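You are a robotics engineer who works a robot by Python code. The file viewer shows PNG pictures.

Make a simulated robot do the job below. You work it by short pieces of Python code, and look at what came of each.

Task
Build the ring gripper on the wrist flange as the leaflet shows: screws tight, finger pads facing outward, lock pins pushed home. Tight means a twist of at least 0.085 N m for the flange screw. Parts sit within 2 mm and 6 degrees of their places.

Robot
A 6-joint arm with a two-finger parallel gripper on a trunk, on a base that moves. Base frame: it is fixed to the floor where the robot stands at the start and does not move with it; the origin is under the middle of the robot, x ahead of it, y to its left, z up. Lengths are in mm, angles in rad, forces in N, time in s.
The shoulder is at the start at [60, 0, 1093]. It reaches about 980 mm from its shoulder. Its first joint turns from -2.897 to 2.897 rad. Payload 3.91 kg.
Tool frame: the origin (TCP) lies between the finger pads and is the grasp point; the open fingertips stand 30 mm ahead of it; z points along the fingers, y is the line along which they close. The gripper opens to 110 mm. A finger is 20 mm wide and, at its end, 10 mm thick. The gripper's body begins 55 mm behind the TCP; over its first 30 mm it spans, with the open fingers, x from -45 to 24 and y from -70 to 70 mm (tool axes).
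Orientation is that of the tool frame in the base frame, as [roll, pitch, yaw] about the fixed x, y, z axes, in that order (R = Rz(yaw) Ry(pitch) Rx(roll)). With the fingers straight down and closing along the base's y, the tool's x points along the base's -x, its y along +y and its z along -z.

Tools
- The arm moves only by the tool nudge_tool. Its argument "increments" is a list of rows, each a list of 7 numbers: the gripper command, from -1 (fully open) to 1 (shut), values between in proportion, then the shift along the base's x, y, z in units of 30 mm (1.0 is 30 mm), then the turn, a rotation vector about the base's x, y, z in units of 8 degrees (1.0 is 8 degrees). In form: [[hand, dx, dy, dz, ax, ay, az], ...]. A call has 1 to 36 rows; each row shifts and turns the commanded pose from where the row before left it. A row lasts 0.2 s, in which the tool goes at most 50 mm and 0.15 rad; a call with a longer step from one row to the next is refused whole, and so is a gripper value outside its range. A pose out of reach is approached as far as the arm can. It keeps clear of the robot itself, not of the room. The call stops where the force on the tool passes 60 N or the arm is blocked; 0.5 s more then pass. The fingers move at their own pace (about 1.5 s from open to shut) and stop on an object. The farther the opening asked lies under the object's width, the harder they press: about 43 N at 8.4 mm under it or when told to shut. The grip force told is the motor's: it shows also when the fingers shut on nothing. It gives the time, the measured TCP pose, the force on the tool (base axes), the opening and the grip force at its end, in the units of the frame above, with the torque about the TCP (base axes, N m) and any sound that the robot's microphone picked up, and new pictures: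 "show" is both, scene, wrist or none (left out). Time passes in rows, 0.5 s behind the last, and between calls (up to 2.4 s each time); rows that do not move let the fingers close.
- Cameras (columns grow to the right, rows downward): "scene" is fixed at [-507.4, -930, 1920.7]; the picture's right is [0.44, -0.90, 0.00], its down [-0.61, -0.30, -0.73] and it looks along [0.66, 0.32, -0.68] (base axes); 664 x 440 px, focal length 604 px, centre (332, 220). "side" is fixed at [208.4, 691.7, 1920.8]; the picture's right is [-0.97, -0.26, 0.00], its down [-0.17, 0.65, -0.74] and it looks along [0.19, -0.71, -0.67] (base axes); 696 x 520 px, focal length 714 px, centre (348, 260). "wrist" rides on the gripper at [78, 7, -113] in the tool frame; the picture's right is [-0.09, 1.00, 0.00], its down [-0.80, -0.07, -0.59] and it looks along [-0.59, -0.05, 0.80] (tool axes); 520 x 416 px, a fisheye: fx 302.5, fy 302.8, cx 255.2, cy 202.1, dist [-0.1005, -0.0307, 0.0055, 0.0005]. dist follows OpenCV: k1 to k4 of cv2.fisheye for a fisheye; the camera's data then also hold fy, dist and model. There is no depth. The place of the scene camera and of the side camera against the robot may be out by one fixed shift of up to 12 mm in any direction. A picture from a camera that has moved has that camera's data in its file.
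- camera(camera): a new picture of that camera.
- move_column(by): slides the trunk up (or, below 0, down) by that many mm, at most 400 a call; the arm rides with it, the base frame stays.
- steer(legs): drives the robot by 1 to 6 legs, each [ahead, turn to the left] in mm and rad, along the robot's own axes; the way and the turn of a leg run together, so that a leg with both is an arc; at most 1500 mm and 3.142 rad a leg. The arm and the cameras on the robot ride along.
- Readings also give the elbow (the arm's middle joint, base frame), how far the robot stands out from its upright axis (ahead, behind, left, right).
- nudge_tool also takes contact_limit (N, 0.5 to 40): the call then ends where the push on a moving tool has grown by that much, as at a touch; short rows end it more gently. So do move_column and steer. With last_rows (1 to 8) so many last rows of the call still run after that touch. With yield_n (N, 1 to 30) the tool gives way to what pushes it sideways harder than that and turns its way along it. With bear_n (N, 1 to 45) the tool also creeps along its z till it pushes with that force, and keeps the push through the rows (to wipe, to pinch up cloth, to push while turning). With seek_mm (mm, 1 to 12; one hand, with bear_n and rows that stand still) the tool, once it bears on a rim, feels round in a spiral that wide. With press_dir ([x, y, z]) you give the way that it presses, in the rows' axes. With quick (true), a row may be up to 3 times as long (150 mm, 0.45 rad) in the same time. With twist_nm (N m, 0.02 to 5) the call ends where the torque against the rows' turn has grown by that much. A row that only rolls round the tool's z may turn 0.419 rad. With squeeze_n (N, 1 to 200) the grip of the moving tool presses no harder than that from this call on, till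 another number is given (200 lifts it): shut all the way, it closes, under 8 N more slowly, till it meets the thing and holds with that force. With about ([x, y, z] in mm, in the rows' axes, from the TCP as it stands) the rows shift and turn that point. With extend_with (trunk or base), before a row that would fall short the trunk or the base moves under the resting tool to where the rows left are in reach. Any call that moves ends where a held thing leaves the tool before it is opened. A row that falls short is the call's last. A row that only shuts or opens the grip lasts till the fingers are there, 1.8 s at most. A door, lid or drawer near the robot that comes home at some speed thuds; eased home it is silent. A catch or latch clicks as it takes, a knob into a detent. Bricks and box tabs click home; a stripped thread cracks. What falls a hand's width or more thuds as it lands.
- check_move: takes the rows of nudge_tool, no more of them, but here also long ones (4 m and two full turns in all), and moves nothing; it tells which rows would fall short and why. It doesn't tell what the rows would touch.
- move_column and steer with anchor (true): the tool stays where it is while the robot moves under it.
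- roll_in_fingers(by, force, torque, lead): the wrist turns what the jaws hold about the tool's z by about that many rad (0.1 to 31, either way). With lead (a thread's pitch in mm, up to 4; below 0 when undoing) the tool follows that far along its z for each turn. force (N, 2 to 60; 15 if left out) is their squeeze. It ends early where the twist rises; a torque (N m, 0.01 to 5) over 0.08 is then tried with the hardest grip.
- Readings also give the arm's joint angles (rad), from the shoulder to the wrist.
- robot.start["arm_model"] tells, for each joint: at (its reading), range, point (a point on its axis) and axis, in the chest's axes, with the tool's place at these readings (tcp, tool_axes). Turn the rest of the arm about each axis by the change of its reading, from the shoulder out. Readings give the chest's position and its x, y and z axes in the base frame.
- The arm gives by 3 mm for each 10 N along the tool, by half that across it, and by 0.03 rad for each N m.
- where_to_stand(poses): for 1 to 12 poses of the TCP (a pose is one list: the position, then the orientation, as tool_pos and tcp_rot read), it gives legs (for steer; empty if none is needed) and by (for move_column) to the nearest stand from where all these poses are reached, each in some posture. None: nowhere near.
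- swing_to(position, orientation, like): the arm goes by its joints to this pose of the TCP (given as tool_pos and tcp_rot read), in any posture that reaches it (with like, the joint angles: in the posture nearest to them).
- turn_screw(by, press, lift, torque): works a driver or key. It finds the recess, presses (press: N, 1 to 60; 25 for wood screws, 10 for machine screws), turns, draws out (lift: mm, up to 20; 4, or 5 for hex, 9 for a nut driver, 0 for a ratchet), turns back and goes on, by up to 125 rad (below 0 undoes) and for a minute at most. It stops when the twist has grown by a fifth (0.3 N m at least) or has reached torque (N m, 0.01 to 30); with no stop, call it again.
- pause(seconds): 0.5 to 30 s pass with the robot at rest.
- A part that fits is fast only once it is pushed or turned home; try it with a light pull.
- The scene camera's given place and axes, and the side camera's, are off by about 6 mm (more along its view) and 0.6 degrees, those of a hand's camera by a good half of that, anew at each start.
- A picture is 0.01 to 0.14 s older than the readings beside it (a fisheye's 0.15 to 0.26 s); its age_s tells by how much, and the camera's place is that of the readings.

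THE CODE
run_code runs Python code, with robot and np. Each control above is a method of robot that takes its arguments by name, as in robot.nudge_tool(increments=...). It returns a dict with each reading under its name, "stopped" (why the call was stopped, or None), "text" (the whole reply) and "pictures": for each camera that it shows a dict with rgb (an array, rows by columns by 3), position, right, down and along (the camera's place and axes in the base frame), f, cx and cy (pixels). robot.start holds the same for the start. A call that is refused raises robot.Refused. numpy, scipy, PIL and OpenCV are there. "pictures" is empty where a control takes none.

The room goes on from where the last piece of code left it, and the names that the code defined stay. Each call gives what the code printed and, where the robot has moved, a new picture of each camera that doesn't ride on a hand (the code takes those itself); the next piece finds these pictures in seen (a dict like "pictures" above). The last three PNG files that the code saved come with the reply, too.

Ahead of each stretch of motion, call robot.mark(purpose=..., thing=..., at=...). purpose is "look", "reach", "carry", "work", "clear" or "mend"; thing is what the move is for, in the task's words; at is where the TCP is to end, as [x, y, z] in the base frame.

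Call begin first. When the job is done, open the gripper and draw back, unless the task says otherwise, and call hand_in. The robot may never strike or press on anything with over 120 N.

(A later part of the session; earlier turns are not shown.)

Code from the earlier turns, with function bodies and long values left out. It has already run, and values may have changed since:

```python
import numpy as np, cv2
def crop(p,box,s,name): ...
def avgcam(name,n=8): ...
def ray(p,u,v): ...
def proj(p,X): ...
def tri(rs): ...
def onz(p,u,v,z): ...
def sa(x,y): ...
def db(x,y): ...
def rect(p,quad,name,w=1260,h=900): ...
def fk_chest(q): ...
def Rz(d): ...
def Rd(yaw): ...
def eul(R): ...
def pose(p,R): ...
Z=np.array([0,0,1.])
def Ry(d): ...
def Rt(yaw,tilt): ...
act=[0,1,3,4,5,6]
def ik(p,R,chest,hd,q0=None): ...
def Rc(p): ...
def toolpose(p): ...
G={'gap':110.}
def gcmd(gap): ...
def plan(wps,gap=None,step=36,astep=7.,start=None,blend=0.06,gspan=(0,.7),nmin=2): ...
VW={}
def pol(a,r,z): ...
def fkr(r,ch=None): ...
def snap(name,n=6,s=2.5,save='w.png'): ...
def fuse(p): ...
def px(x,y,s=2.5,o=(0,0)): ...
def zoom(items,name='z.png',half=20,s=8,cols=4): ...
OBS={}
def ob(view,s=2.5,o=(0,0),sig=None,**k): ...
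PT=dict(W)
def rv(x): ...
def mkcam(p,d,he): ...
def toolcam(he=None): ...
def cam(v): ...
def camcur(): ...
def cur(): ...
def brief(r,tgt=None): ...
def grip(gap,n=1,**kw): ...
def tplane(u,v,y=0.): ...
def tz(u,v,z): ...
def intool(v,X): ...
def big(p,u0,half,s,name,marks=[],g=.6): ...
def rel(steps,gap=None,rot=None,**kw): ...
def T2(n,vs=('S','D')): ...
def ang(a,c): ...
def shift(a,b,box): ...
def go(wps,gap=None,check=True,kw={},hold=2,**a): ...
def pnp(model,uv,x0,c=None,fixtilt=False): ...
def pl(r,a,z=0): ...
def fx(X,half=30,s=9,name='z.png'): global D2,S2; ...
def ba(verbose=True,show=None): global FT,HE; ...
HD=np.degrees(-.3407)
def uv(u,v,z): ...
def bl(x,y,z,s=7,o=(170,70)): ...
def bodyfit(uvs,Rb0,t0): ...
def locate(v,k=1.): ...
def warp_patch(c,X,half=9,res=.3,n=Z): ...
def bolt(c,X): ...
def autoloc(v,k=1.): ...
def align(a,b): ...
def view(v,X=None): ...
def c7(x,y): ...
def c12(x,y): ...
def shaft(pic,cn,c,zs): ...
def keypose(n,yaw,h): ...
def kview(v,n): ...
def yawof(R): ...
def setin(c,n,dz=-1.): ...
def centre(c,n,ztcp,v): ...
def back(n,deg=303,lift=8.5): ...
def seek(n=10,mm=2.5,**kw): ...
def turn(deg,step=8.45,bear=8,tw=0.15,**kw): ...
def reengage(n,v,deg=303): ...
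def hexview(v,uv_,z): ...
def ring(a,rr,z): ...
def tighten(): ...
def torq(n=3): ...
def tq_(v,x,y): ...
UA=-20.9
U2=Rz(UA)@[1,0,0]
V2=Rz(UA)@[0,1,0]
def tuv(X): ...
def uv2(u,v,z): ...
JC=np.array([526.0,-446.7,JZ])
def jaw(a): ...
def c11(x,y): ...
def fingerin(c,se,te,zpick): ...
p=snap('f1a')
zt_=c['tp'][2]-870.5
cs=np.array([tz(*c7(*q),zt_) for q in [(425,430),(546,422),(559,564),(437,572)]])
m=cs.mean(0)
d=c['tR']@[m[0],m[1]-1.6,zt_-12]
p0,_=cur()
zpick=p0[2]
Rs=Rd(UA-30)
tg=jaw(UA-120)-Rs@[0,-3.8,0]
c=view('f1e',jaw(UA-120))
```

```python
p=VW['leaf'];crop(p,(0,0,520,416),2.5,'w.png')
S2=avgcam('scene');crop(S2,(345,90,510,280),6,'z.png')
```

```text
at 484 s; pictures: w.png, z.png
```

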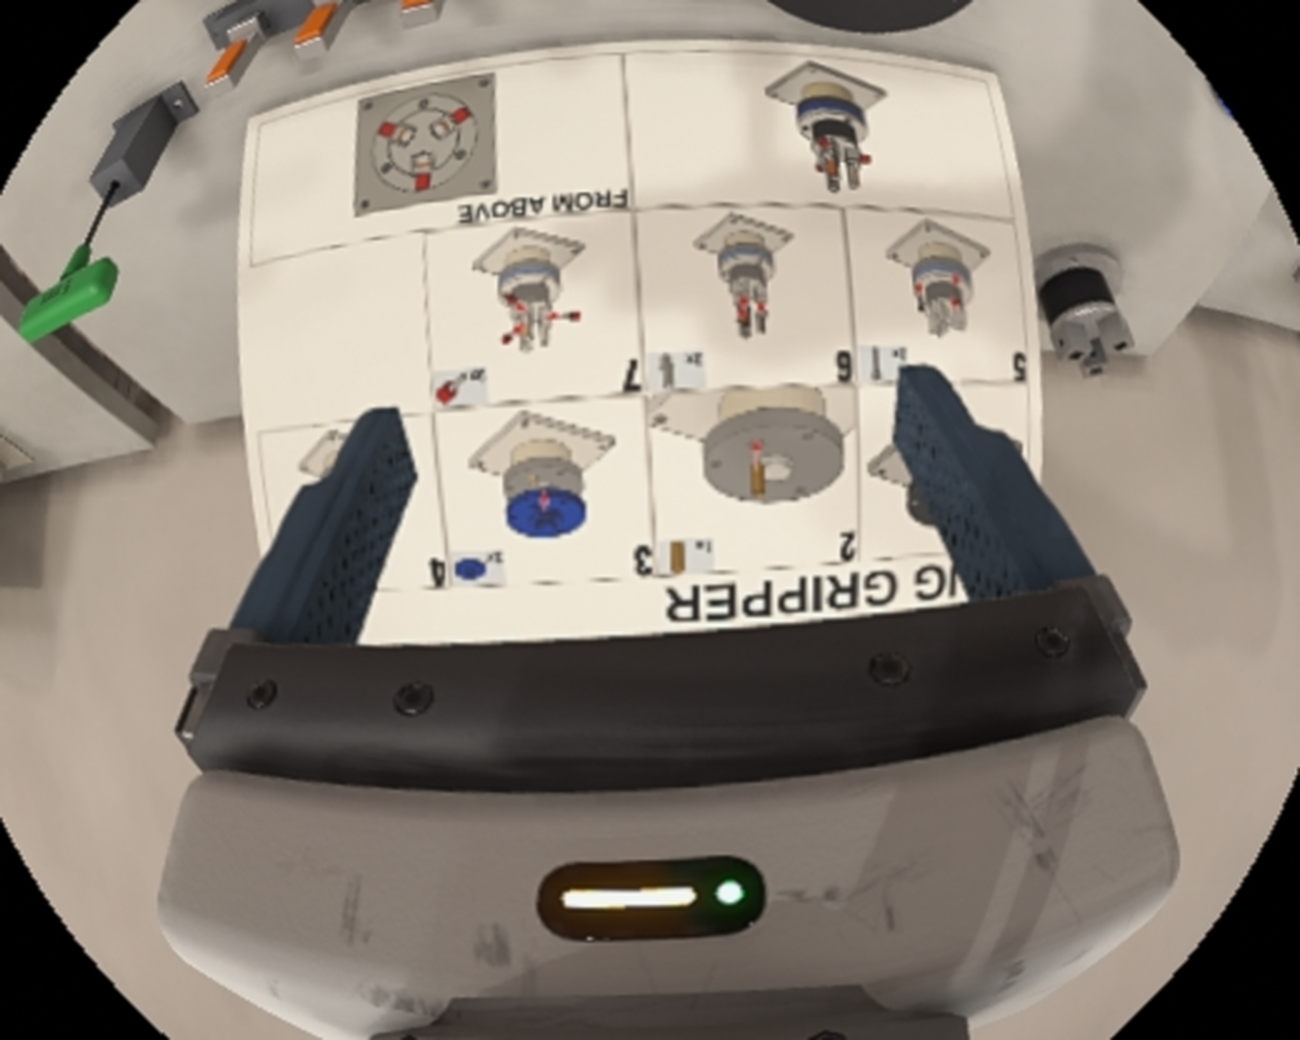

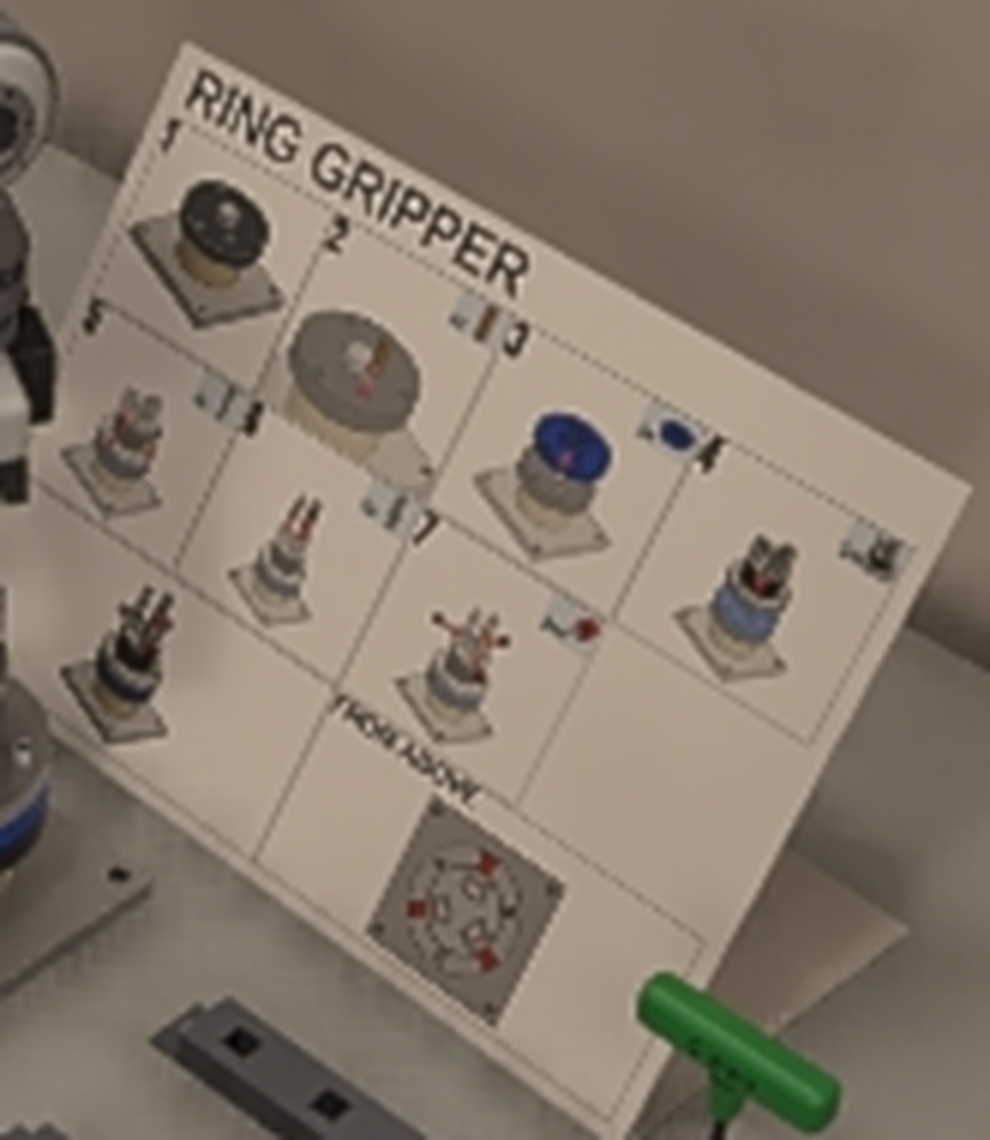

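```python
def tx(u,v,x):
    o,d=ray(toolcam(),u,v);return o+d*(x-o[0])/d[0]
for q in [(165,668),(235,650),(255,475),(385,447),(590,428),(715,440),(745,605),(815,625)]: print(q,tx(*c7(*q),10))
CH=np.array(G['r']['chest position'])
print('HD',HD)
for n in ('p1','p2','p3'):
  for t in (25,35,45,55):
    for y in (UA,UA-60,UA-90):
        R=Rt(y,t);p=PT[n]-[0,0,7]-R@[2,0,23.5];q,e=ik(p,R,CH,HD);print(n,t,round(y-UA),q[act].round(2),round(e,1))
for a in (UA,UA+120,UA-120):
  for t in (25,35,45,55):
    R=Rt(a,t-90)
    for rr in (46,80):
        p=np.r_[JC[:2],942.9]+pl(rr,a)-R@[2,0,23.5];q,e=ik(p,R,CH,HD);print('ins',round(a-UA),t,rr,q[act].round(2),round(e,1))
```

```text
(165, 668) [ 10.   -20.73  -0.82]
(235, 650) [ 10.   -16.25   0.59]
(255, 475) [ 10.   -16.81  24.55]
(385, 447) [10.   -7.16 27.14]
(590, 428) [10.    8.24 27.51]
(715, 440) [10.   17.3  24.14]
(745, 605) [10.   16.73  1.12]
(815, 625) [10.   20.88 -1.82]
HD -19.520672080107147
p1 25 0 [ 1.02  0.67  2.15  1.38  0.37 -2.31] 0.0
p1 25 -60 [ 0.8   0.63  2.25  0.6  -0.2  -0.35] 0.0
p1 25 -90 [ 0.7   0.66  2.17 -1.49  0.34  2.33] 0.0
p1 35 0 [ 1.09  0.7   2.2   1.71  0.53 -2.71] 0.0
p1 35 -60 [ 0.78  0.66  2.34  0.37 -0.48 -0.09] 0.0
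p1 35 -90 [ 0.63  0.69  2.23 -1.85  0.51  2.76] 0.0
p1 45 0 [ 1.15  0.75  2.22  1.85  0.73 -2.92] 0.0
p1 45 -60 [ 0.75  0.72  2.41  0.33 -0.77 -0.01] 0.0
p1 45 -90 [ 0.57  0.74  2.26  1.15 -0.72 -0.18] 0.0
p1 55 0 [ 1.21  0.83  2.23 -1.25 -0.93  0.1 ] 0.0
p1 55 -60 [ 0.72  0.81  2.45  0.32 -1.07  0.05] 0.0
p1 55 -90 [ 0.51  0.82  2.27  1.11 -0.94 -0.05] 0.0
p2 25 0 [ 1.05  0.69  2.07  1.23  0.39 -2.18] 0.0
p2 25 -60 [ 0.85  0.65  2.19  0.64 -0.16 -0.43] 0.0
p2 25 -90 [ 0.75  0.68  2.11 -1.42  0.32  2.21] 0.0
p2 35 0 [ 1.12  0.72  2.12  1.58  0.54 -2.59] 0.0
p2 35 -60 [ 0.83  0.67  2.28  0.33 -0.43 -0.11] 0.0
p2 35 -90 [ 0.69  0.7   2.17 -1.85  0.49  2.69] 0.0
p2 45 0 [ 1.18  0.77  2.14  1.75  0.72 -2.82] 0.0
p2 45 -60 [ 0.81  0.72  2.35  0.28 -0.72 -0.03] 0.0
p2 45 -90 [ 0.63  0.75  2.21 -2.01  0.7   2.92] 0.0
p2 55 0 [ 1.24  0.84  2.15  1.82  0.92 -2.96] 0.0
p2 55 -60 [ 0.79  0.81  2.4   0.27 -1.02  0.02] 0.0
p2 55 -90 [ 0.58  0.83  2.23  1.07 -0.92 -0.09] 0.0
p3 25 0 [ 1.08  0.73  1.99  1.1   0.43 -2.08] 0.0
p3 25 -60 [ 0.9   0.68  2.12  0.72 -0.11 -0.56] 0.0
p3 25 -90 [ 0.8   0.7   2.05 -1.33  0.31  2.07] 0.0
p3 35 0 [ 1.15  0.75  2.03  1.46  0.55 -2.49] 0.0
p3 35 -60 [ 0.88  0.69  2.21  0.29 -0.38 -0.12] 0.0
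p3 35 -90 [ 0.75  0.72  2.11 -1.83  0.46  2.61] 0.0
p3 45 0 [ 1.21  0.8   2.06  1.65  0.72 -2.73] 0.0
p3 45 -60 [ 0.87  0.74  2.29  0.23 -0.67 -0.04] 0.0
p3 45 -90 [ 0.69  0.77  2.16 -2.03  0.67  2.87] 0.0
p3 55 0 [ 1.26  0.86  2.06  1.75  0.91 -2.88] 0.0
p3 55 -60 [ 0.85  0.81  2.34  0.22 -0.97  0.  ] 0.0
p3 55 -90 [ 0.64  0.84  2.18  1.03 -0.89 -0.13] 0.0
ins 0 25 46 [ 0.14  1.06  1.24 -0.12  1.97 -0.1 ] 0.0
ins 0 25 80 [ 0.14  1.11  1.11 -0.12  2.01 -0.1 ] 10.7
ins 0 35 46 [ 0.15  0.96  1.35 -0.1   1.79 -0.09] 0.0
ins 0 35 80 [ 0.14  1.04  1.17 -0.1   1.89 -0.1 ] 0.0
ins 0 45 46 [ 0.15  0.86  1.46 -0.09  1.61 -0.09] 0.0
ins 0 45 80 [ 0.15  0.93  1.31 -0.09  1.69 -0.1 ] 0.0
ins 0 55 46 [ 0.16  0.75  1.58 -0.08  1.41 -0.1 ] 0.0
ins 0 55 80 [ 0.15  0.82  1.44 -0.07  1.48 -0.1 ] 0.0
ins 120 25 46 [-0.44  0.59  2.49 -1.6   1.13 -0.07] 0.0
ins 120 25 80 [-0.54  0.59  2.49 -1.5   1.14 -0.07] 0.0
ins 120 35 46 [-0.37  0.48  2.49 -1.58  0.95 -0.21] 0.0
ins 120 35 80 [-0.48  0.48  2.5  -1.47  0.97 -0.2 ] 0.0
ins 120 45 46 [-0.3   0.39  2.48 -1.49  0.77 -0.39] 0.0
ins 120 45 80 [-0.4   0.38  2.5  -1.4   0.79 -0.37] 0.0
ins 120 55 46 [-0.21  0.32  2.46 -1.32  0.6  -0.65] 0.0
ins 120 55 80 [-0.31  0.31  2.48 -1.26  0.63 -0.61] 0.0
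ins -120 25 46 [0.84 0.67 2.2  1.17 1.23 0.28] 0.0
ins -120 25 80 [0.92 0.68 2.17 1.1  1.26 0.29] 0.0
ins -120 35 46 [0.79 0.57 2.23 1.13 1.08 0.38] 0.0
ins -120 35 80 [0.87 0.58 2.2  1.05 1.11 0.38] 0.0
ins -120 45 46 [0.73 0.49 2.25 1.05 0.93 0.51] 0.0
ins -120 45 80 [0.81 0.5  2.22 0.98 0.96 0.5 ] 0.0
ins -120 55 46 [0.66 0.42 2.26 0.93 0.79 0.68] 0.0
ins -120 55 80 [0.74 0.43 2.24 0.87 0.82 0.66] 0.0
at 484 s; pictures: none, as the robot has not moved
```

```python
def fkq(q):
    a,b,_=fk_chest(q);CH=np.array(G['r']['chest position']);return CH+Rz(HD)@a,Rz(HD)@b
def q7(x): q=np.zeros(7);q[act]=x;return q
def ikq(p,R,seed):
    q,e=ik(p,R,np.array(G['r']['chest position']),HD,q0=seed if len(seed)==7 else q7(seed));assert e<.5,e;return q
def jseg(qs,n=8):
    from scipy.interpolate import CubicSpline
    qs=np.array(qs);t=np.r_[0,np.cumsum(np.linalg.norm(np.diff(qs,axis=0),axis=1))];S=CubicSpline(t,qs,bc_type='natural')
    return [fkq(S(s)) for s in np.linspace(0,t[-1],n*(len(qs)-1)+1)[1:-1]]
def dry(wps,gap=None,pts={'tip':[0,0,30]},**a):
    rows,_=plan(wps,gap,**a);p,R=a.get('start') or cur();q=np.array(G['r']['joint angles'])
    for r in rows:
        p=p+30*np.array(r[1:4]);R=rv(8*np.array(r[4:]))@R;q,e=ik(p,R,np.array(G['r']['chest position']),HD,q0=q)
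        print(q[act].round(2),round(e,1),{k:(int(np.linalg.norm((p+R@v-JC)[:2])),tuv(p+R@v).round().tolist()) for k,v in pts.items()})
    print(len(rows),robot.check_move(increments=rows[:36])['text'])
HT35=np.array([-.7,0,19.8])
PT['p1'][2]=844.7
Rp=Rt(UA-62,35);pg=PT['p1']-Rp@HT35;pre=pg-Rp[:,2]*32
p0,Rs=cur();up=p0+[-3,-4,45]
qa=ikq(up,Rs,G['r']['joint angles']);qb=ikq(pre-Rp[:,2]*15,Rp,[.78,.66,2.34,.37,-.48,-.09]);print(qa,qb)
W=[(p0+[0,0,25],Rs),(up,Rs)]+jseg([qa,qb])+[(pre-Rp[:,2]*15,Rp),(pre,Rp)]
dry(W,pts={'tip':[0,0,30],'cam':[82,4,-113]})
```

```text
[ 0.28  0.18  0.    2.12 -0.01  0.84  0.27] [ 0.74  0.52  0.    2.43  0.52 -0.43 -0.17]
[ 0.27  0.24  2.15 -0.01  0.75  0.28] 0.0 {'tip': (23, [640.0, -250.0, 994.0]), 'cam': (83, [571.0, -205.0, 1136.0])}
[ 0.28  0.21  2.13 -0.01  0.8   0.27] 0.0 {'tip': (28, [641.0, -256.0, 1010.0]), 'cam': (81, [572.0, -211.0, 1153.0])}
[0.34 0.22 2.16 0.05 0.68 0.22] 0.0 {'tip': (42, [649.0, -273.0, 999.0]), 'cam': (80, [570.0, -226.0, 1136.0])}
[0.4  0.26 2.2  0.12 0.52 0.16] 0.0 {'tip': (66, [657.0, -296.0, 974.0]), 'cam': (82, [569.0, -244.0, 1104.0])}
[0.45 0.3  2.24 0.19 0.36 0.1 ] 0.0 {'tip': (94, [659.0, -324.0, 951.0]), 'cam': (91, [566.0, -263.0, 1072.0])}
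[0.51 0.35 2.28 0.26 0.2  0.05] 0.0 {'tip': (124, [655.0, -354.0, 931.0]), 'cam': (104, [559.0, -281.0, 1044.0])}
[0.56 0.38 2.31 0.3  0.06 0.01] 0.0 {'tip': (155, [645.0, -386.0, 915.0]), 'cam': (121, [551.0, -298.0, 1018.0])}
[ 0.61  0.42  2.35  0.4  -0.08 -0.07] 0.0 {'tip': (187, [629.0, -416.0, 901.0]), 'cam': (140, [539.0, -315.0, 996.0])}
[ 0.66  0.45  2.38  0.44 -0.21 -0.11] 0.0 {'tip': (219, [608.0, -445.0, 889.0]), 'cam': (161, [525.0, -331.0, 975.0])}
[ 0.7   0.49  2.41  0.49 -0.34 -0.15] 0.0 {'tip': (251, [584.0, -472.0, 880.0]), 'cam': (183, [509.0, -346.0, 957.0])}
[ 0.72  0.54  2.41  0.54 -0.43 -0.17] 0.0 {'tip': (273, [569.0, -491.0, 870.0]), 'cam': (195, [502.0, -357.0, 940.0])}
[ 0.75  0.56  2.4   0.49 -0.45 -0.15] 0.0 {'tip': (282, [565.0, -499.0, 862.0]), 'cam': (203, [499.0, -365.0, 932.0])}
12 every row is in reach
at 484 s; pictures: scene, side
```

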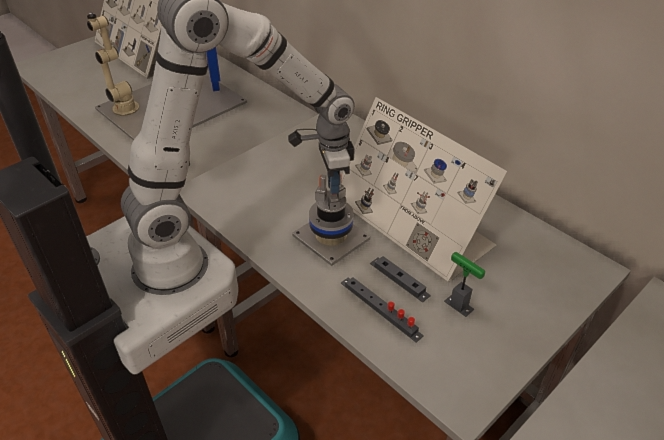

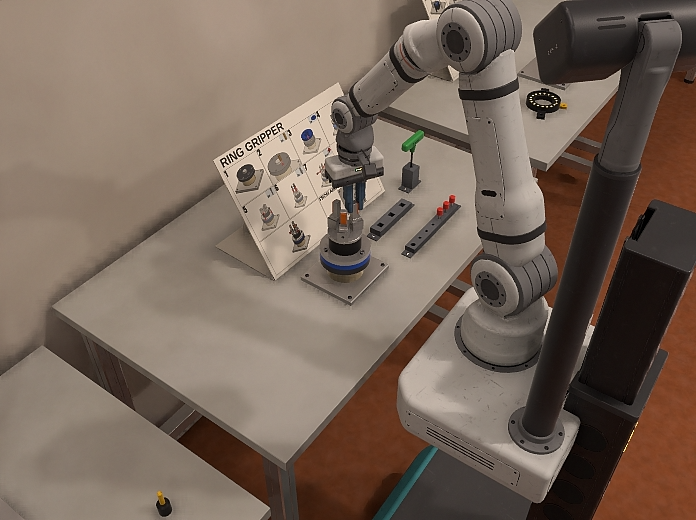

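```python
def boxp(x,y,z,n=(4,9,4)): return np.array(np.meshgrid(np.linspace(*x,n[0]),np.linspace(*y,n[1]),np.linspace(*z,n[2]))).reshape(3,-1).T
def hand(g): return {'fing':np.vstack([boxp((-10,10),(s*g/2,s*(g/2+10)),(0,30),(3,2,4)) for s in(-1,1)]+[boxp((-11,11),(s*g/2,s*(g/2+22)),(-55,0),(3,2,5)) for s in(-1,1)]),'body':np.vstack([boxp((-45,24),(-70,70),(-85,-55)),boxp((-50,40),(-80,80),(-150,-85)),boxp((-50,50),(-50,50),(-330,-150),(3,3,6))]),'cam':boxp((55,110),(-45,55),(-140,-95))}
def obst(P):
    r=np.linalg.norm(P[:,:2]-JC[:2],axis=1);z=P[:,2];u=P@U2;v=P@V2
    cyl=lambda R,T:np.where((r<R)&(z<T),np.maximum(r-R,z-T),np.hypot(np.maximum(r-R,0),np.maximum(z-T,0)))
    bx=lambda a,b:np.linalg.norm(np.maximum(np.maximum(np.array(a)-np.c_[u,v,z],np.c_[u,v,z]-np.array(b)),0),axis=1)
    k=tuv(PT['keyhole'])
    return {'asm':np.minimum(np.minimum(cyl(32,998),cyl(40,960)),cyl(60,895)).min(),'leaf':((745+(z-803)*.565-u)*.87+np.maximum(z-1070,0)*.3).min(),'table':bx([450,-900,700],[1100,400,800]).min(),'key':bx([k[0]-15,k[1]-42,800],[k[0]+15,k[1]+42,950]).min(),'plat':bx([0,-300,800],[350,-20,935]).min()}
def clr(p,R,g,extra=None):
    H=hand(g)
    if extra is not None: H['pin']=extra
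    o={}
    for k,P in H.items():
        d=obst(p+P@R.T);m=min(d,key=d.get);o[k]=(m,int(d[m]))
    return o
def dry(wps,gap=None,extra=None,q=None,**a):
    rows,g=plan(wps,gap,**a);p,R=a.get('start') or cur();q=np.array(G['r']['joint angles']) if q is None else q
    for r in rows:
        p=p+30*np.array(r[1:4]);R=rv(8*np.array(r[4:]))@R;q,e=ik(p,R,np.array(G['r']['chest position']),HD,q0=q)
        print(q[act].round(2),round(e,1),tuv(p).round(),clr(p,R,g,extra))
    print(len(rows),None if 'start' in a else robot.check_move(increments=rows[:36])['text'])
up=p0+[-3,-4,50];qa=ikq(up,Rs,G['r']['joint angles'])
pm,Rm=fkq(qa*.62+qb*.38);qm=ikq(pm+[0,0,55],Rm,qa*.62+qb*.38);qm[4:]=(qa*.62+qb*.38)[4:]+[0,.08,0]
W=[(p0+[0,0,30],Rs),(up,Rs)]+jseg([qa,qm,qb],5)+[(pre-Rp[:,2]*15,Rp),(pre,Rp)]
dry(W,23,blend=.03)
```

```text
[ 0.26  0.24  2.15 -0.01  0.75  0.29] 0.0 [ 640. -249. 1024.] {'fing': ('asm', -3), 'body': ('asm', 81), 'cam': ('asm', 123)}
[ 0.27  0.19  2.12 -0.01  0.82  0.28] 0.0 [ 640. -252. 1050.] {'fing': ('asm', 21), 'body': ('asm', 106), 'cam': ('asm', 147)}
[0.32 0.18 2.13 0.03 0.76 0.24] 0.0 [ 647. -267. 1057.] {'fing': ('asm', 28), 'body': ('asm', 112), 'cam': ('asm', 151)}
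[0.37 0.18 2.15 0.09 0.64 0.19] 0.0 [ 658. -288. 1052.] {'fing': ('asm', 25), 'body': ('asm', 105), 'cam': ('asm', 140)}
[0.42 0.19 2.17 0.16 0.51 0.13] 0.0 [ 665. -313. 1045.] {'fing': ('asm', 40), 'body': ('asm', 99), 'cam': ('asm', 124)}
[0.48 0.21 2.2  0.22 0.37 0.08] 0.0 [ 668. -342. 1034.] {'fing': ('asm', 65), 'body': ('asm', 90), 'cam': ('asm', 101)}
[0.53 0.25 2.24 0.28 0.23 0.03] 0.0 [ 664. -371. 1017.] {'fing': ('asm', 83), 'body': ('asm', 81), 'cam': ('asm', 75)}
[ 0.58  0.29  2.27  0.33  0.1  -0.01] 0.0 [ 654. -396.  996.] {'fing': ('asm', 101), 'body': ('asm', 77), 'cam': ('asm', 55)}
[ 0.61  0.33  2.31  0.41 -0.02 -0.09] 0.0 [ 639. -418.  975.] {'fing': ('asm', 115), 'body': ('asm', 69), 'cam': ('asm', 50)}
[ 0.65  0.38  2.34  0.43 -0.13 -0.1 ] 0.0 [ 620. -437.  953.] {'fing': ('key', 119), 'body': ('asm', 73), 'cam': ('asm', 62)}
[ 0.68  0.43  2.37  0.46 -0.24 -0.12] 0.0 [ 598. -454.  933.] {'fing': ('table', 100), 'body': ('asm', 82), 'cam': ('asm', 74)}
[ 0.71  0.48  2.4   0.5  -0.35 -0.15] 0.0 [ 573. -467.  913.] {'fing': ('table', 81), 'body': ('asm', 91), 'cam': ('asm', 83)}
[ 0.73  0.53  2.41  0.53 -0.43 -0.18] 0.0 [ 558. -477.  897.] {'fing': ('table', 66), 'body': ('asm', 98), 'cam': ('asm', 88)}
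[ 0.75  0.56  2.4   0.49 -0.45 -0.15] 0.0 [ 557. -484.  887.] {'fing': ('table', 56), 'body': ('asm', 100), 'cam': ('asm', 91)}
14 every row is in reach
at 484 s; pictures: scene, side
```

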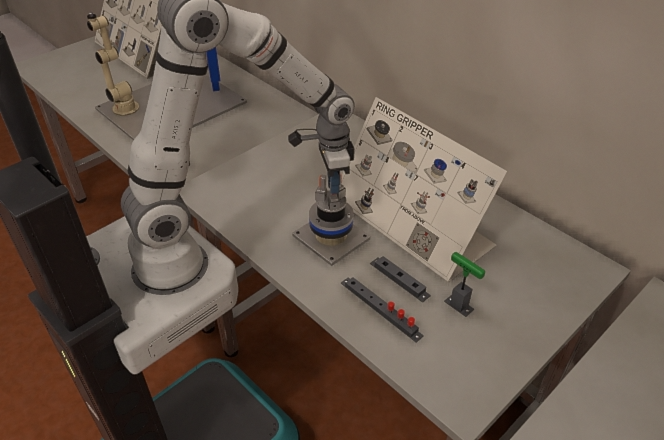

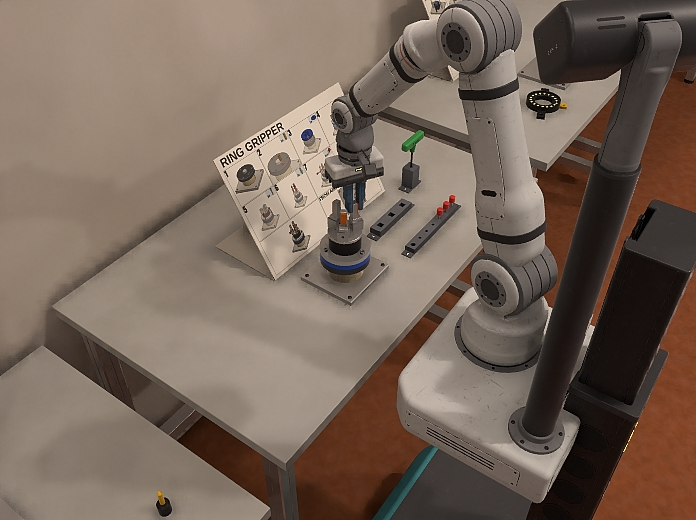

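```python
robot.mark(purpose='clear',thing='finger',at=up.tolist());grip(23)
robot.mark(purpose='reach',thing='lock pin',at=pg.tolist())
r=go(W,gap=28,blend=.03,gspan=(.25,.7))
snap('p1a');c=cam('p1a')
for n in ('p1','p2','p3','r3','r4','kh','kh2','r2'): print(n,((proj(c,PT[n])[0]+.5)*2.5).round())
```

```text
t 484.2 pos [ 508.93 -460.12 1010.64] (cam [ 0.39  0.78 -0.54] fk [-0.26 -0.2   0.27] ) F [0.5, 0.5, 0.0] T [-0.03, -0.03, 0.0] gap 23.0 0.0 stop None
    {'mean force': [-0.12, -0.09, 0.26]}
t 487.5 pos [ 349.16 -651.27  885.68] (cam [ 0.66 -0.43 -1.37] fk [ 0.   -0.34  0.95] ) F [-0.3, 0.0, 0.9] T [0.01, -0.02, 0.0] gap 27.7 0.0 stop None
   err [ 1.31 -0.71 -1.05] [ 0.37 -0.32  0.23] q [0.75, 0.56, 0.0, 2.396, 0.471, -0.435, -0.136] chest [114.9, -205.5, 1092.7]
    {'mean force': [-0.06, 0.18, -0.32]}
p1 [643. 378.]
p2 [598. 428.]
p3 [564. 467.]
r3 [539. 383.]
r4 [872. 348.]
kh [873. 419.]
kh2 [808. 461.]
r2 [1173.  117.]
at 488 s; pictures: scene, side, w.png
```

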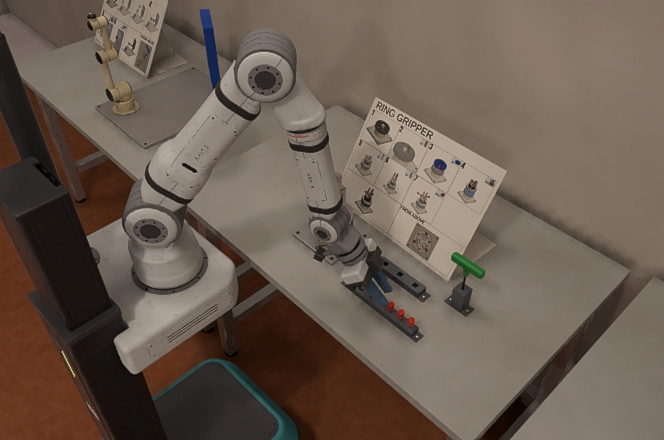

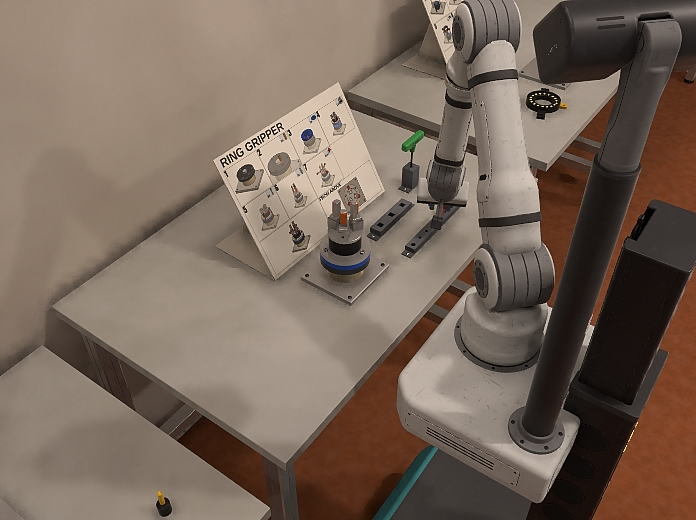

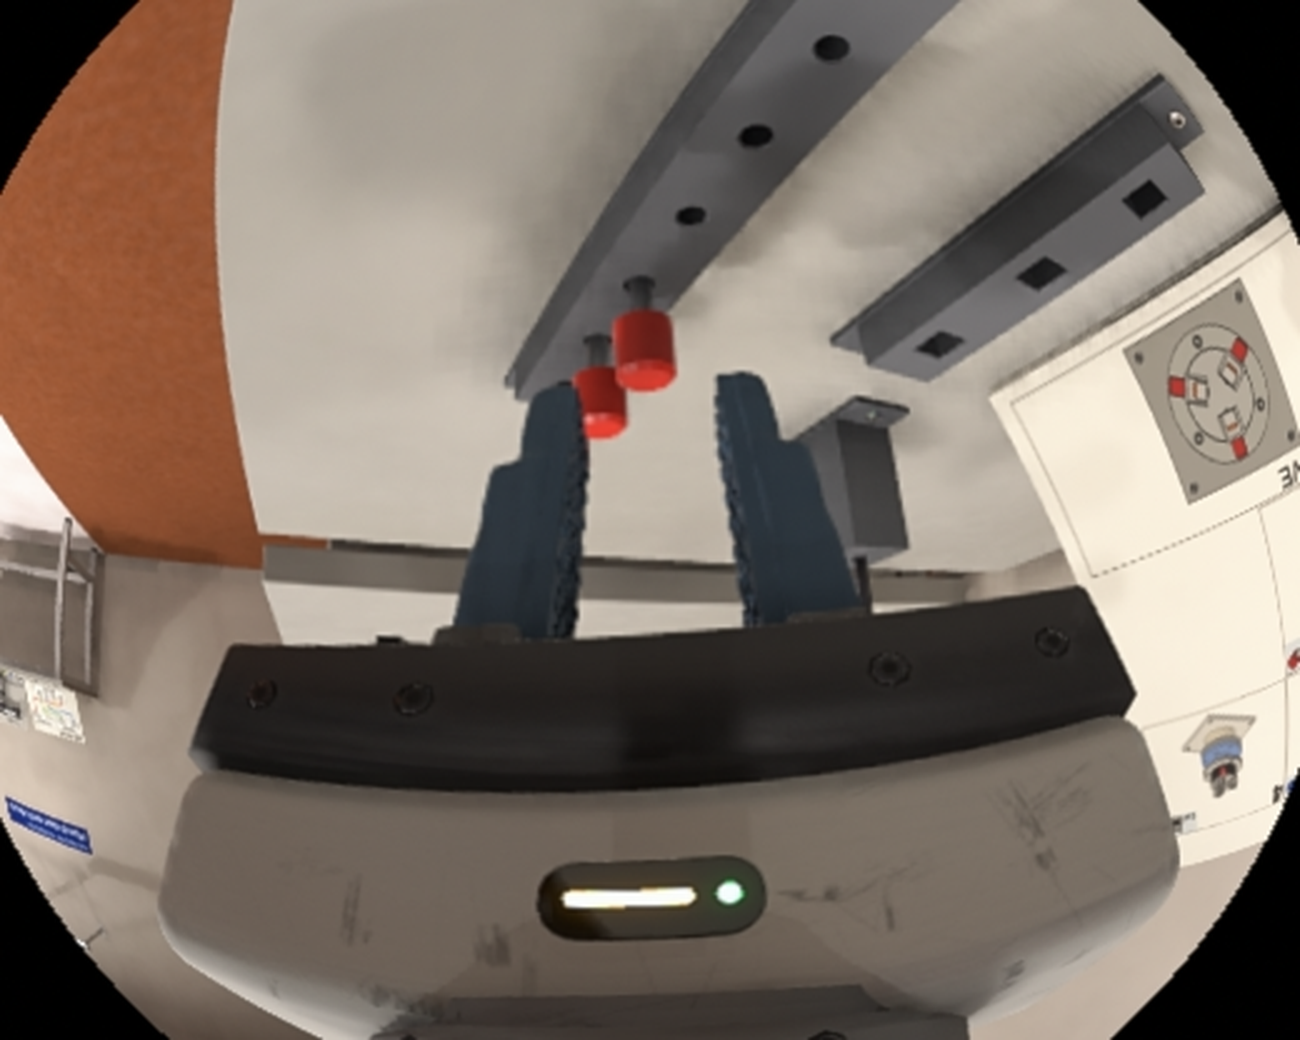

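```python
p=VW['p1a'];crop(p,(215,85,305,175),11,'a.png');crop(p,(440,105,520,205),10,'b.png')
zoom([(p,*proj(c,np.r_[PT[n][:2],817])[0],n) for n in('s1','s2','s3','p1')]+[(p,*proj(c,PT[n])[0],n) for n in('p1','p2','r2','kh')],half=14,s=11)
```

```text
at 488 s; pictures: a.png, b.png, z.png
```

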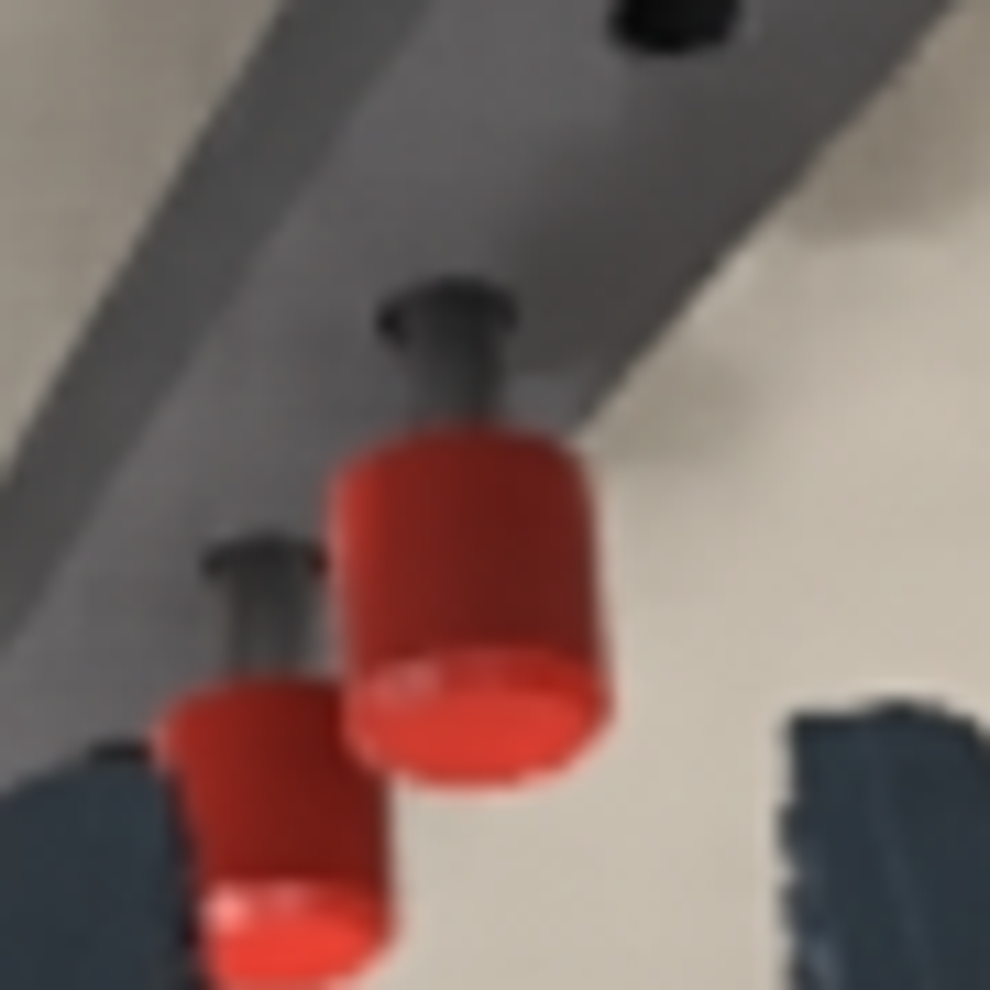

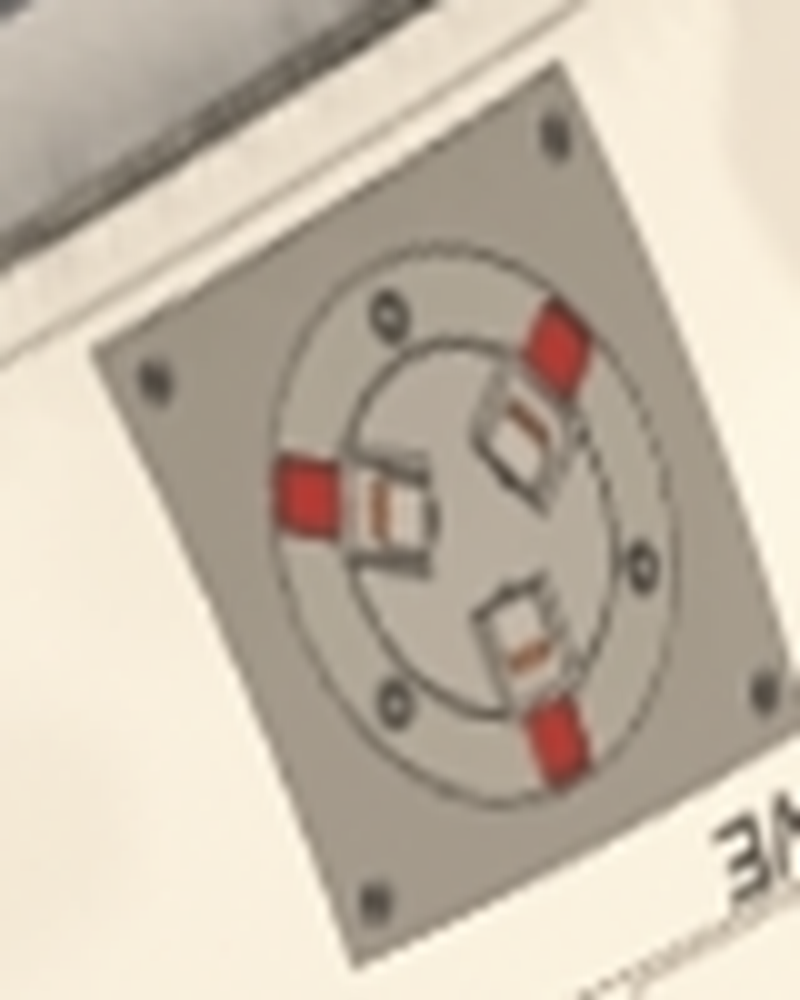

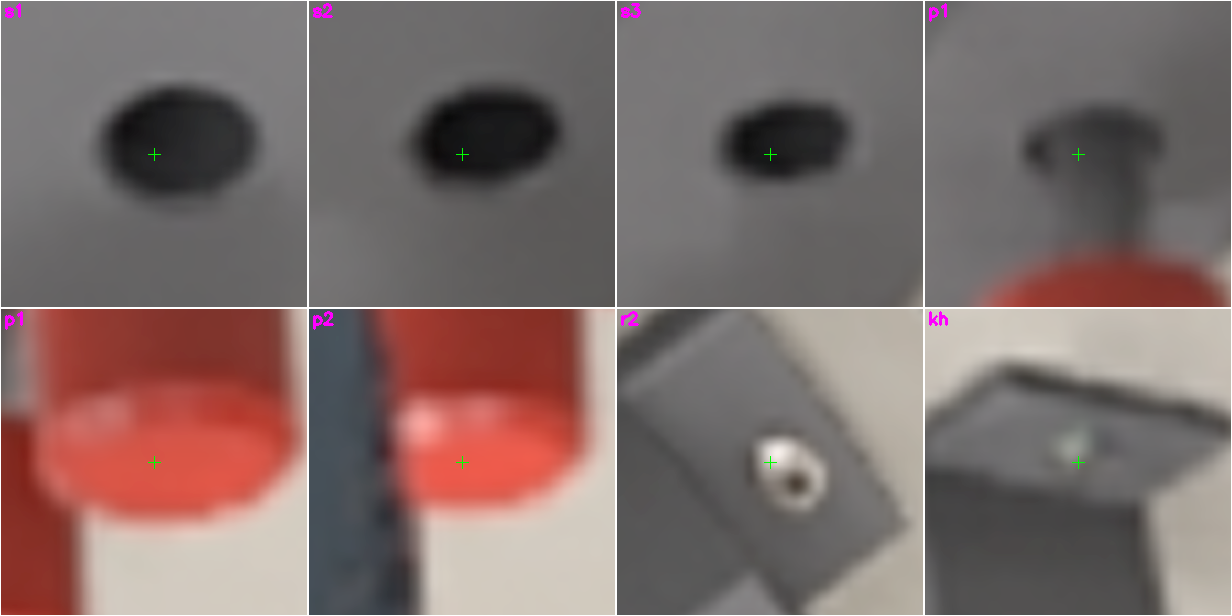

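```python
for n in('s1','s2','s3','p1','p2','p3'): PT['o'+n]=np.r_[PT[n][:2],817]
def obz(v,c,s=11,**k):
    for n,d in k.items():
        u=proj(c,PT[n])[0]+np.array(d)/s;OBS[(v,n)]=(u[0],u[1],.45)
obz('p1a',c,os1=(26,-11),os2=(25,-17),os3=(16,-14),op1=(16,-11),p1=(14,5),p2=(20,3),r2=(24,16),kh=(8,-12))
for zz in (817,816.5,816,815.5):
    for n in('s1','s2','s3','p1','p2','p3'): PT['o'+n][2]=zz
    c1=locate('p1a',1.5);print(zz,c1['tp'],intool('p1a',PT['p1']),c1['tR'].T@-Z)
for n in('s1','s2','s3','p1','p2','p3'): PT['o'+n][2]=816
c1=locate('p1a',1.5)
def ring(C,ax,r,n=24):
    a=np.cross(ax,[.3,.5,.1]);a/=np.linalg.norm(a);b=np.cross(ax,a);t=np.linspace(0,2*np.pi,n,endpoint=False);return C+r*(np.outer(np.cos(t),a)+np.outer(np.sin(t),b))
M=np.vstack([proj(c1,ring(PT['p1']-Z*h,Z,r_)) for h,r_ in((1,8),(16,8),(28.7,4.3))])
big(p,np.array([257,135.]),36,13,'a.png',M,g=.8)
```

```text
locate p1a [-0.69 -1.25 -0.65 -0.24  0.07  0.04] {'os1': 0.3, 'os2': 0.7, 'os3': 0.5, 'op1': 0.3, 'p1': 0.8, 'p2': 0.8, 'r2': 1.1, 'kh': 0.7}
817 [ 348.48 -652.52  885.03] [-0.11 -0.7  49.25] [ 0.57 -0.    0.82]
locate p1a [-0.79 -0.93 -0.74 -0.27  0.05  0.05] {'os1': 0.2, 'os2': 0.6, 'os3': 0.3, 'op1': 0.1, 'p1': 0.5, 'p2': 0.7, 'r2': 0.8, 'kh': 0.8}
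816.5 [ 348.38 -652.21  884.94] [-0.4  -0.66 49.36] [ 0.57 -0.    0.82]
locate p1a [-0.89 -0.61 -0.8  -0.3   0.03  0.06] {'os1': 0.1, 'os2': 0.4, 'os3': 0.3, 'op1': 0.3, 'p1': 0.3, 'p2': 0.5, 'r2': 0.5, 'kh': 0.8}
816 [ 348.27 -651.88  884.88] [-0.68 -0.61 49.5 ] [ 0.57 -0.01  0.82]
locate p1a [-1.01 -0.29 -0.85 -0.34  0.01  0.07] {'os1': 0.2, 'os2': 0.3, 'os3': 0.3, 'op1': 0.6, 'p1': 0.5, 'p2': 0.4, 'r2': 0.3, 'kh': 0.9}
815.5 [ 348.16 -651.56  884.83] [-0.95 -0.55 49.65] [ 0.57 -0.01  0.82]
locate p1a [-0.89 -0.61 -0.8  -0.3   0.03  0.06] {'os1': 0.1, 'os2': 0.4, 'os3': 0.3, 'op1': 0.3, 'p1': 0.3, 'p2': 0.5, 'r2': 0.5, 'kh': 0.8}
at 488 s; pictures: a.png
```

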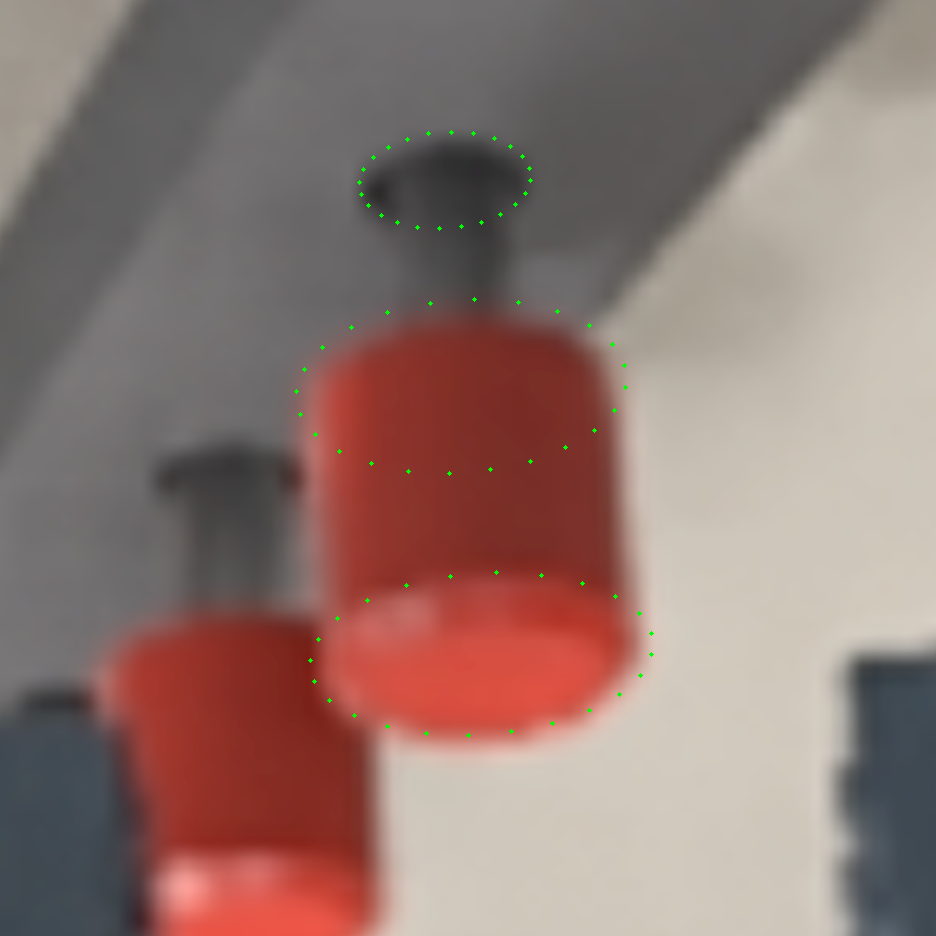

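```python
d=c1['tR']@(intool('p1a',PT['p1'])-HT35);p0,Rs=cur()
r=go([(p0+d,None)],step=18)
p=snap('p1b',save=None);c=cam('p1b');crop(p,(215,105,305,195),11,'a.png')
zoom([(p,*proj(c,PT[n])[0],n) for n in('os1','os2','os3','op1','p1','op2','r2','kh')],half=14,s=11)
```

```text
t 488.8 pos [ 351.26 -666.8   863.18] (cam [ 0.36  1.3  -1.09] fk [-0.   -1.3   0.98] ) F [-0.2, -0.4, 0.0] T [0.02, -0.03, 0.01] gap 27.7 0.2 stop None
   err [0.38 1.4  1.85] None q [0.761, 0.639, 0.0, 2.342, 0.449, -0.461, -0.124] chest [114.8, -205.7, 1092.7]
    {'mean force': [-0.32, -0.14, 0.18]}
at 489 s; pictures: scene, side, a.png, z.png
```

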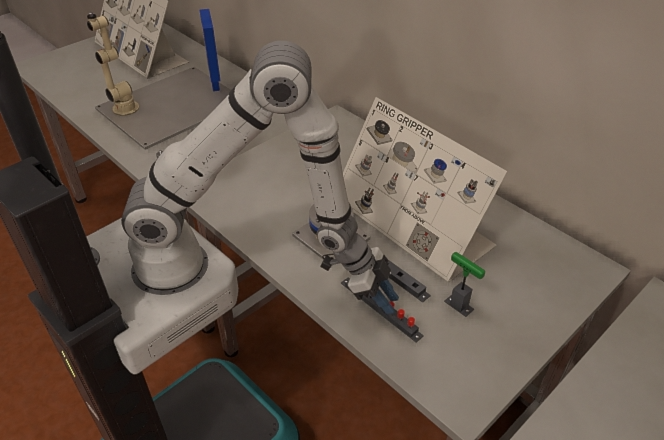

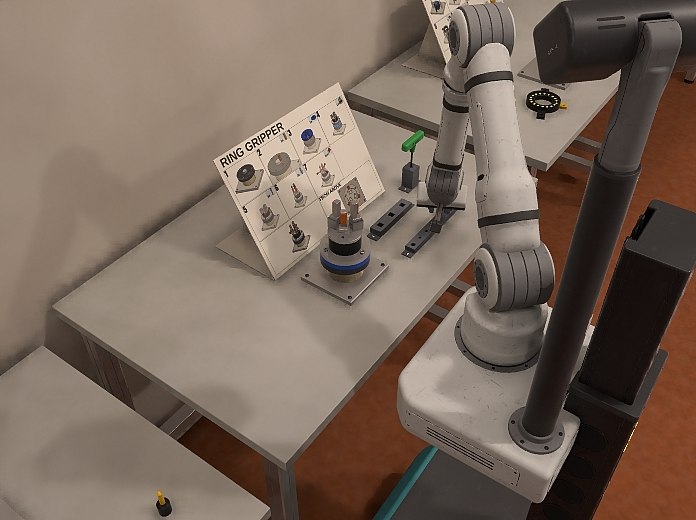

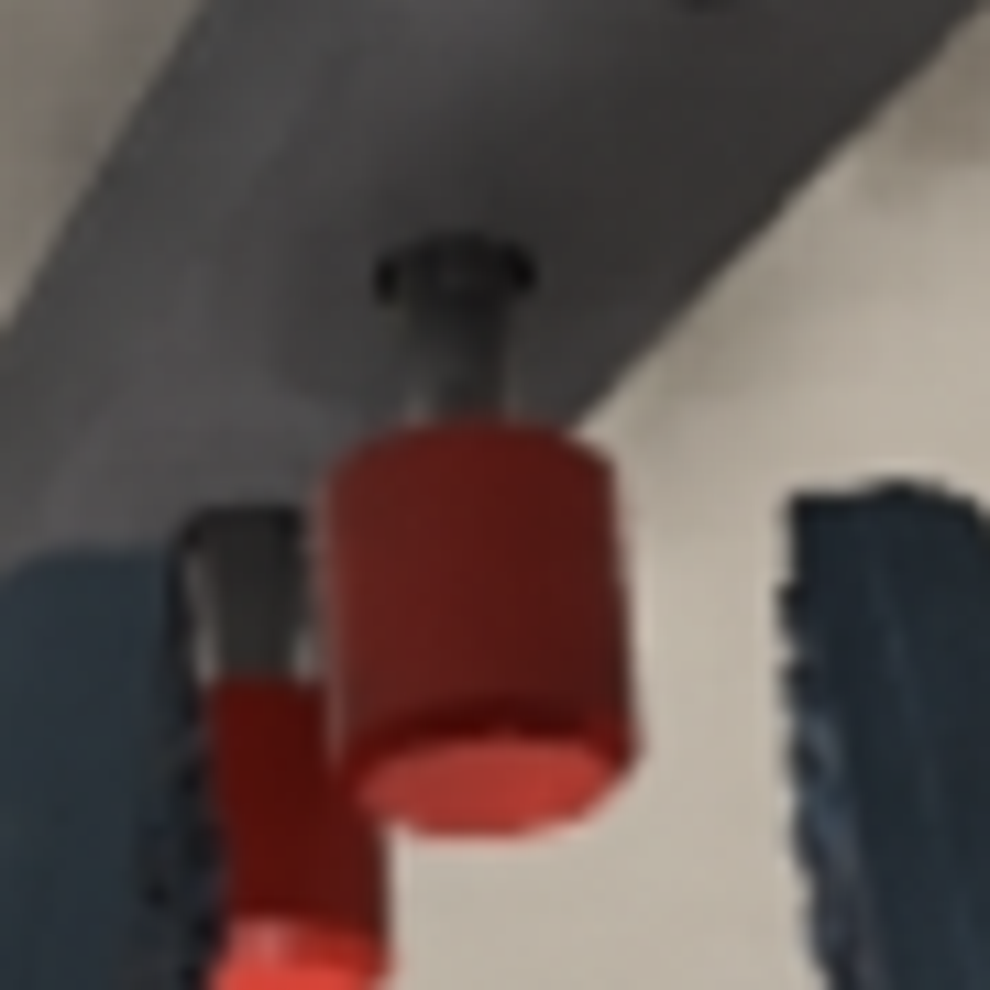

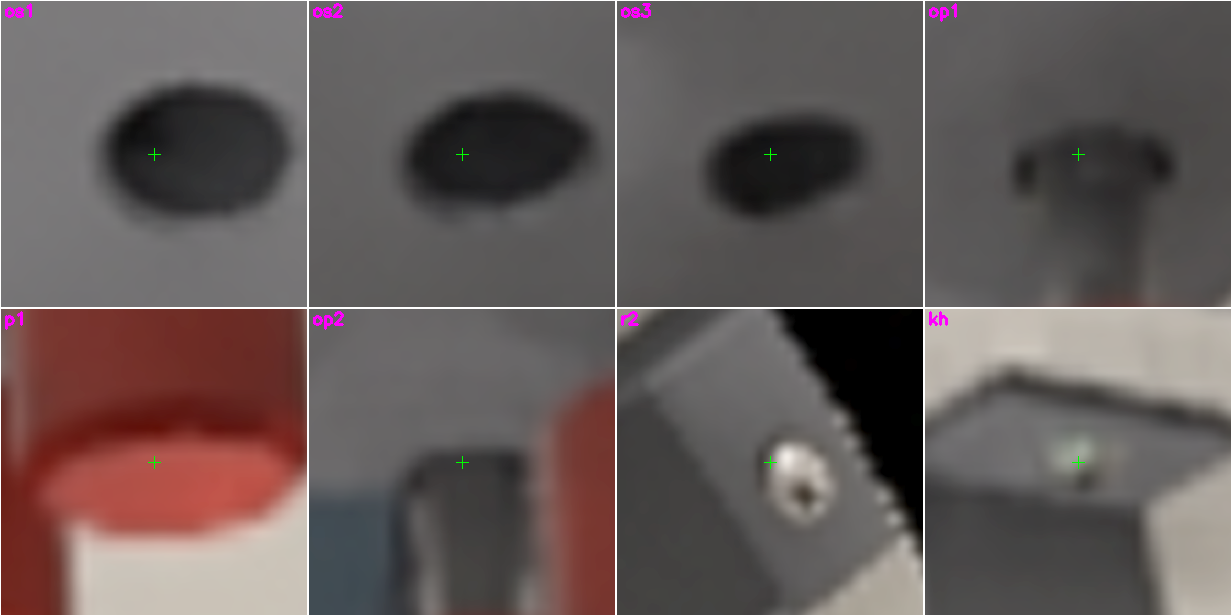

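```python
obz('p1b',c,os1=(40,0),os2=(36,-3),os3=(17,10),op1=(16,15),p1=(12,22),r2=(32,23),kh=(3,3))
c2=locate('p1b',1.5);print(c2['tp'],intool('p1b',PT['p1']),c2['tR'].T@-Z,(c2['tp']+c2['tR']@[10,0,30]))
```

```text
locate p1b [-0.45 -1.55 -1.71 -0.17  0.04  0.16] {'os1': 0.3, 'os2': 0.7, 'os3': 0.2, 'op1': 0.5, 'p1': 0.3, 'r2': 0.3, 'kh': 0.6}
[ 350.81 -668.35  861.47] [-0.42 -0.75 20.78] [0.57 0.   0.82] [ 351.88 -677.31  831.16]
at 489 s; pictures: none, as the robot has not moved
```

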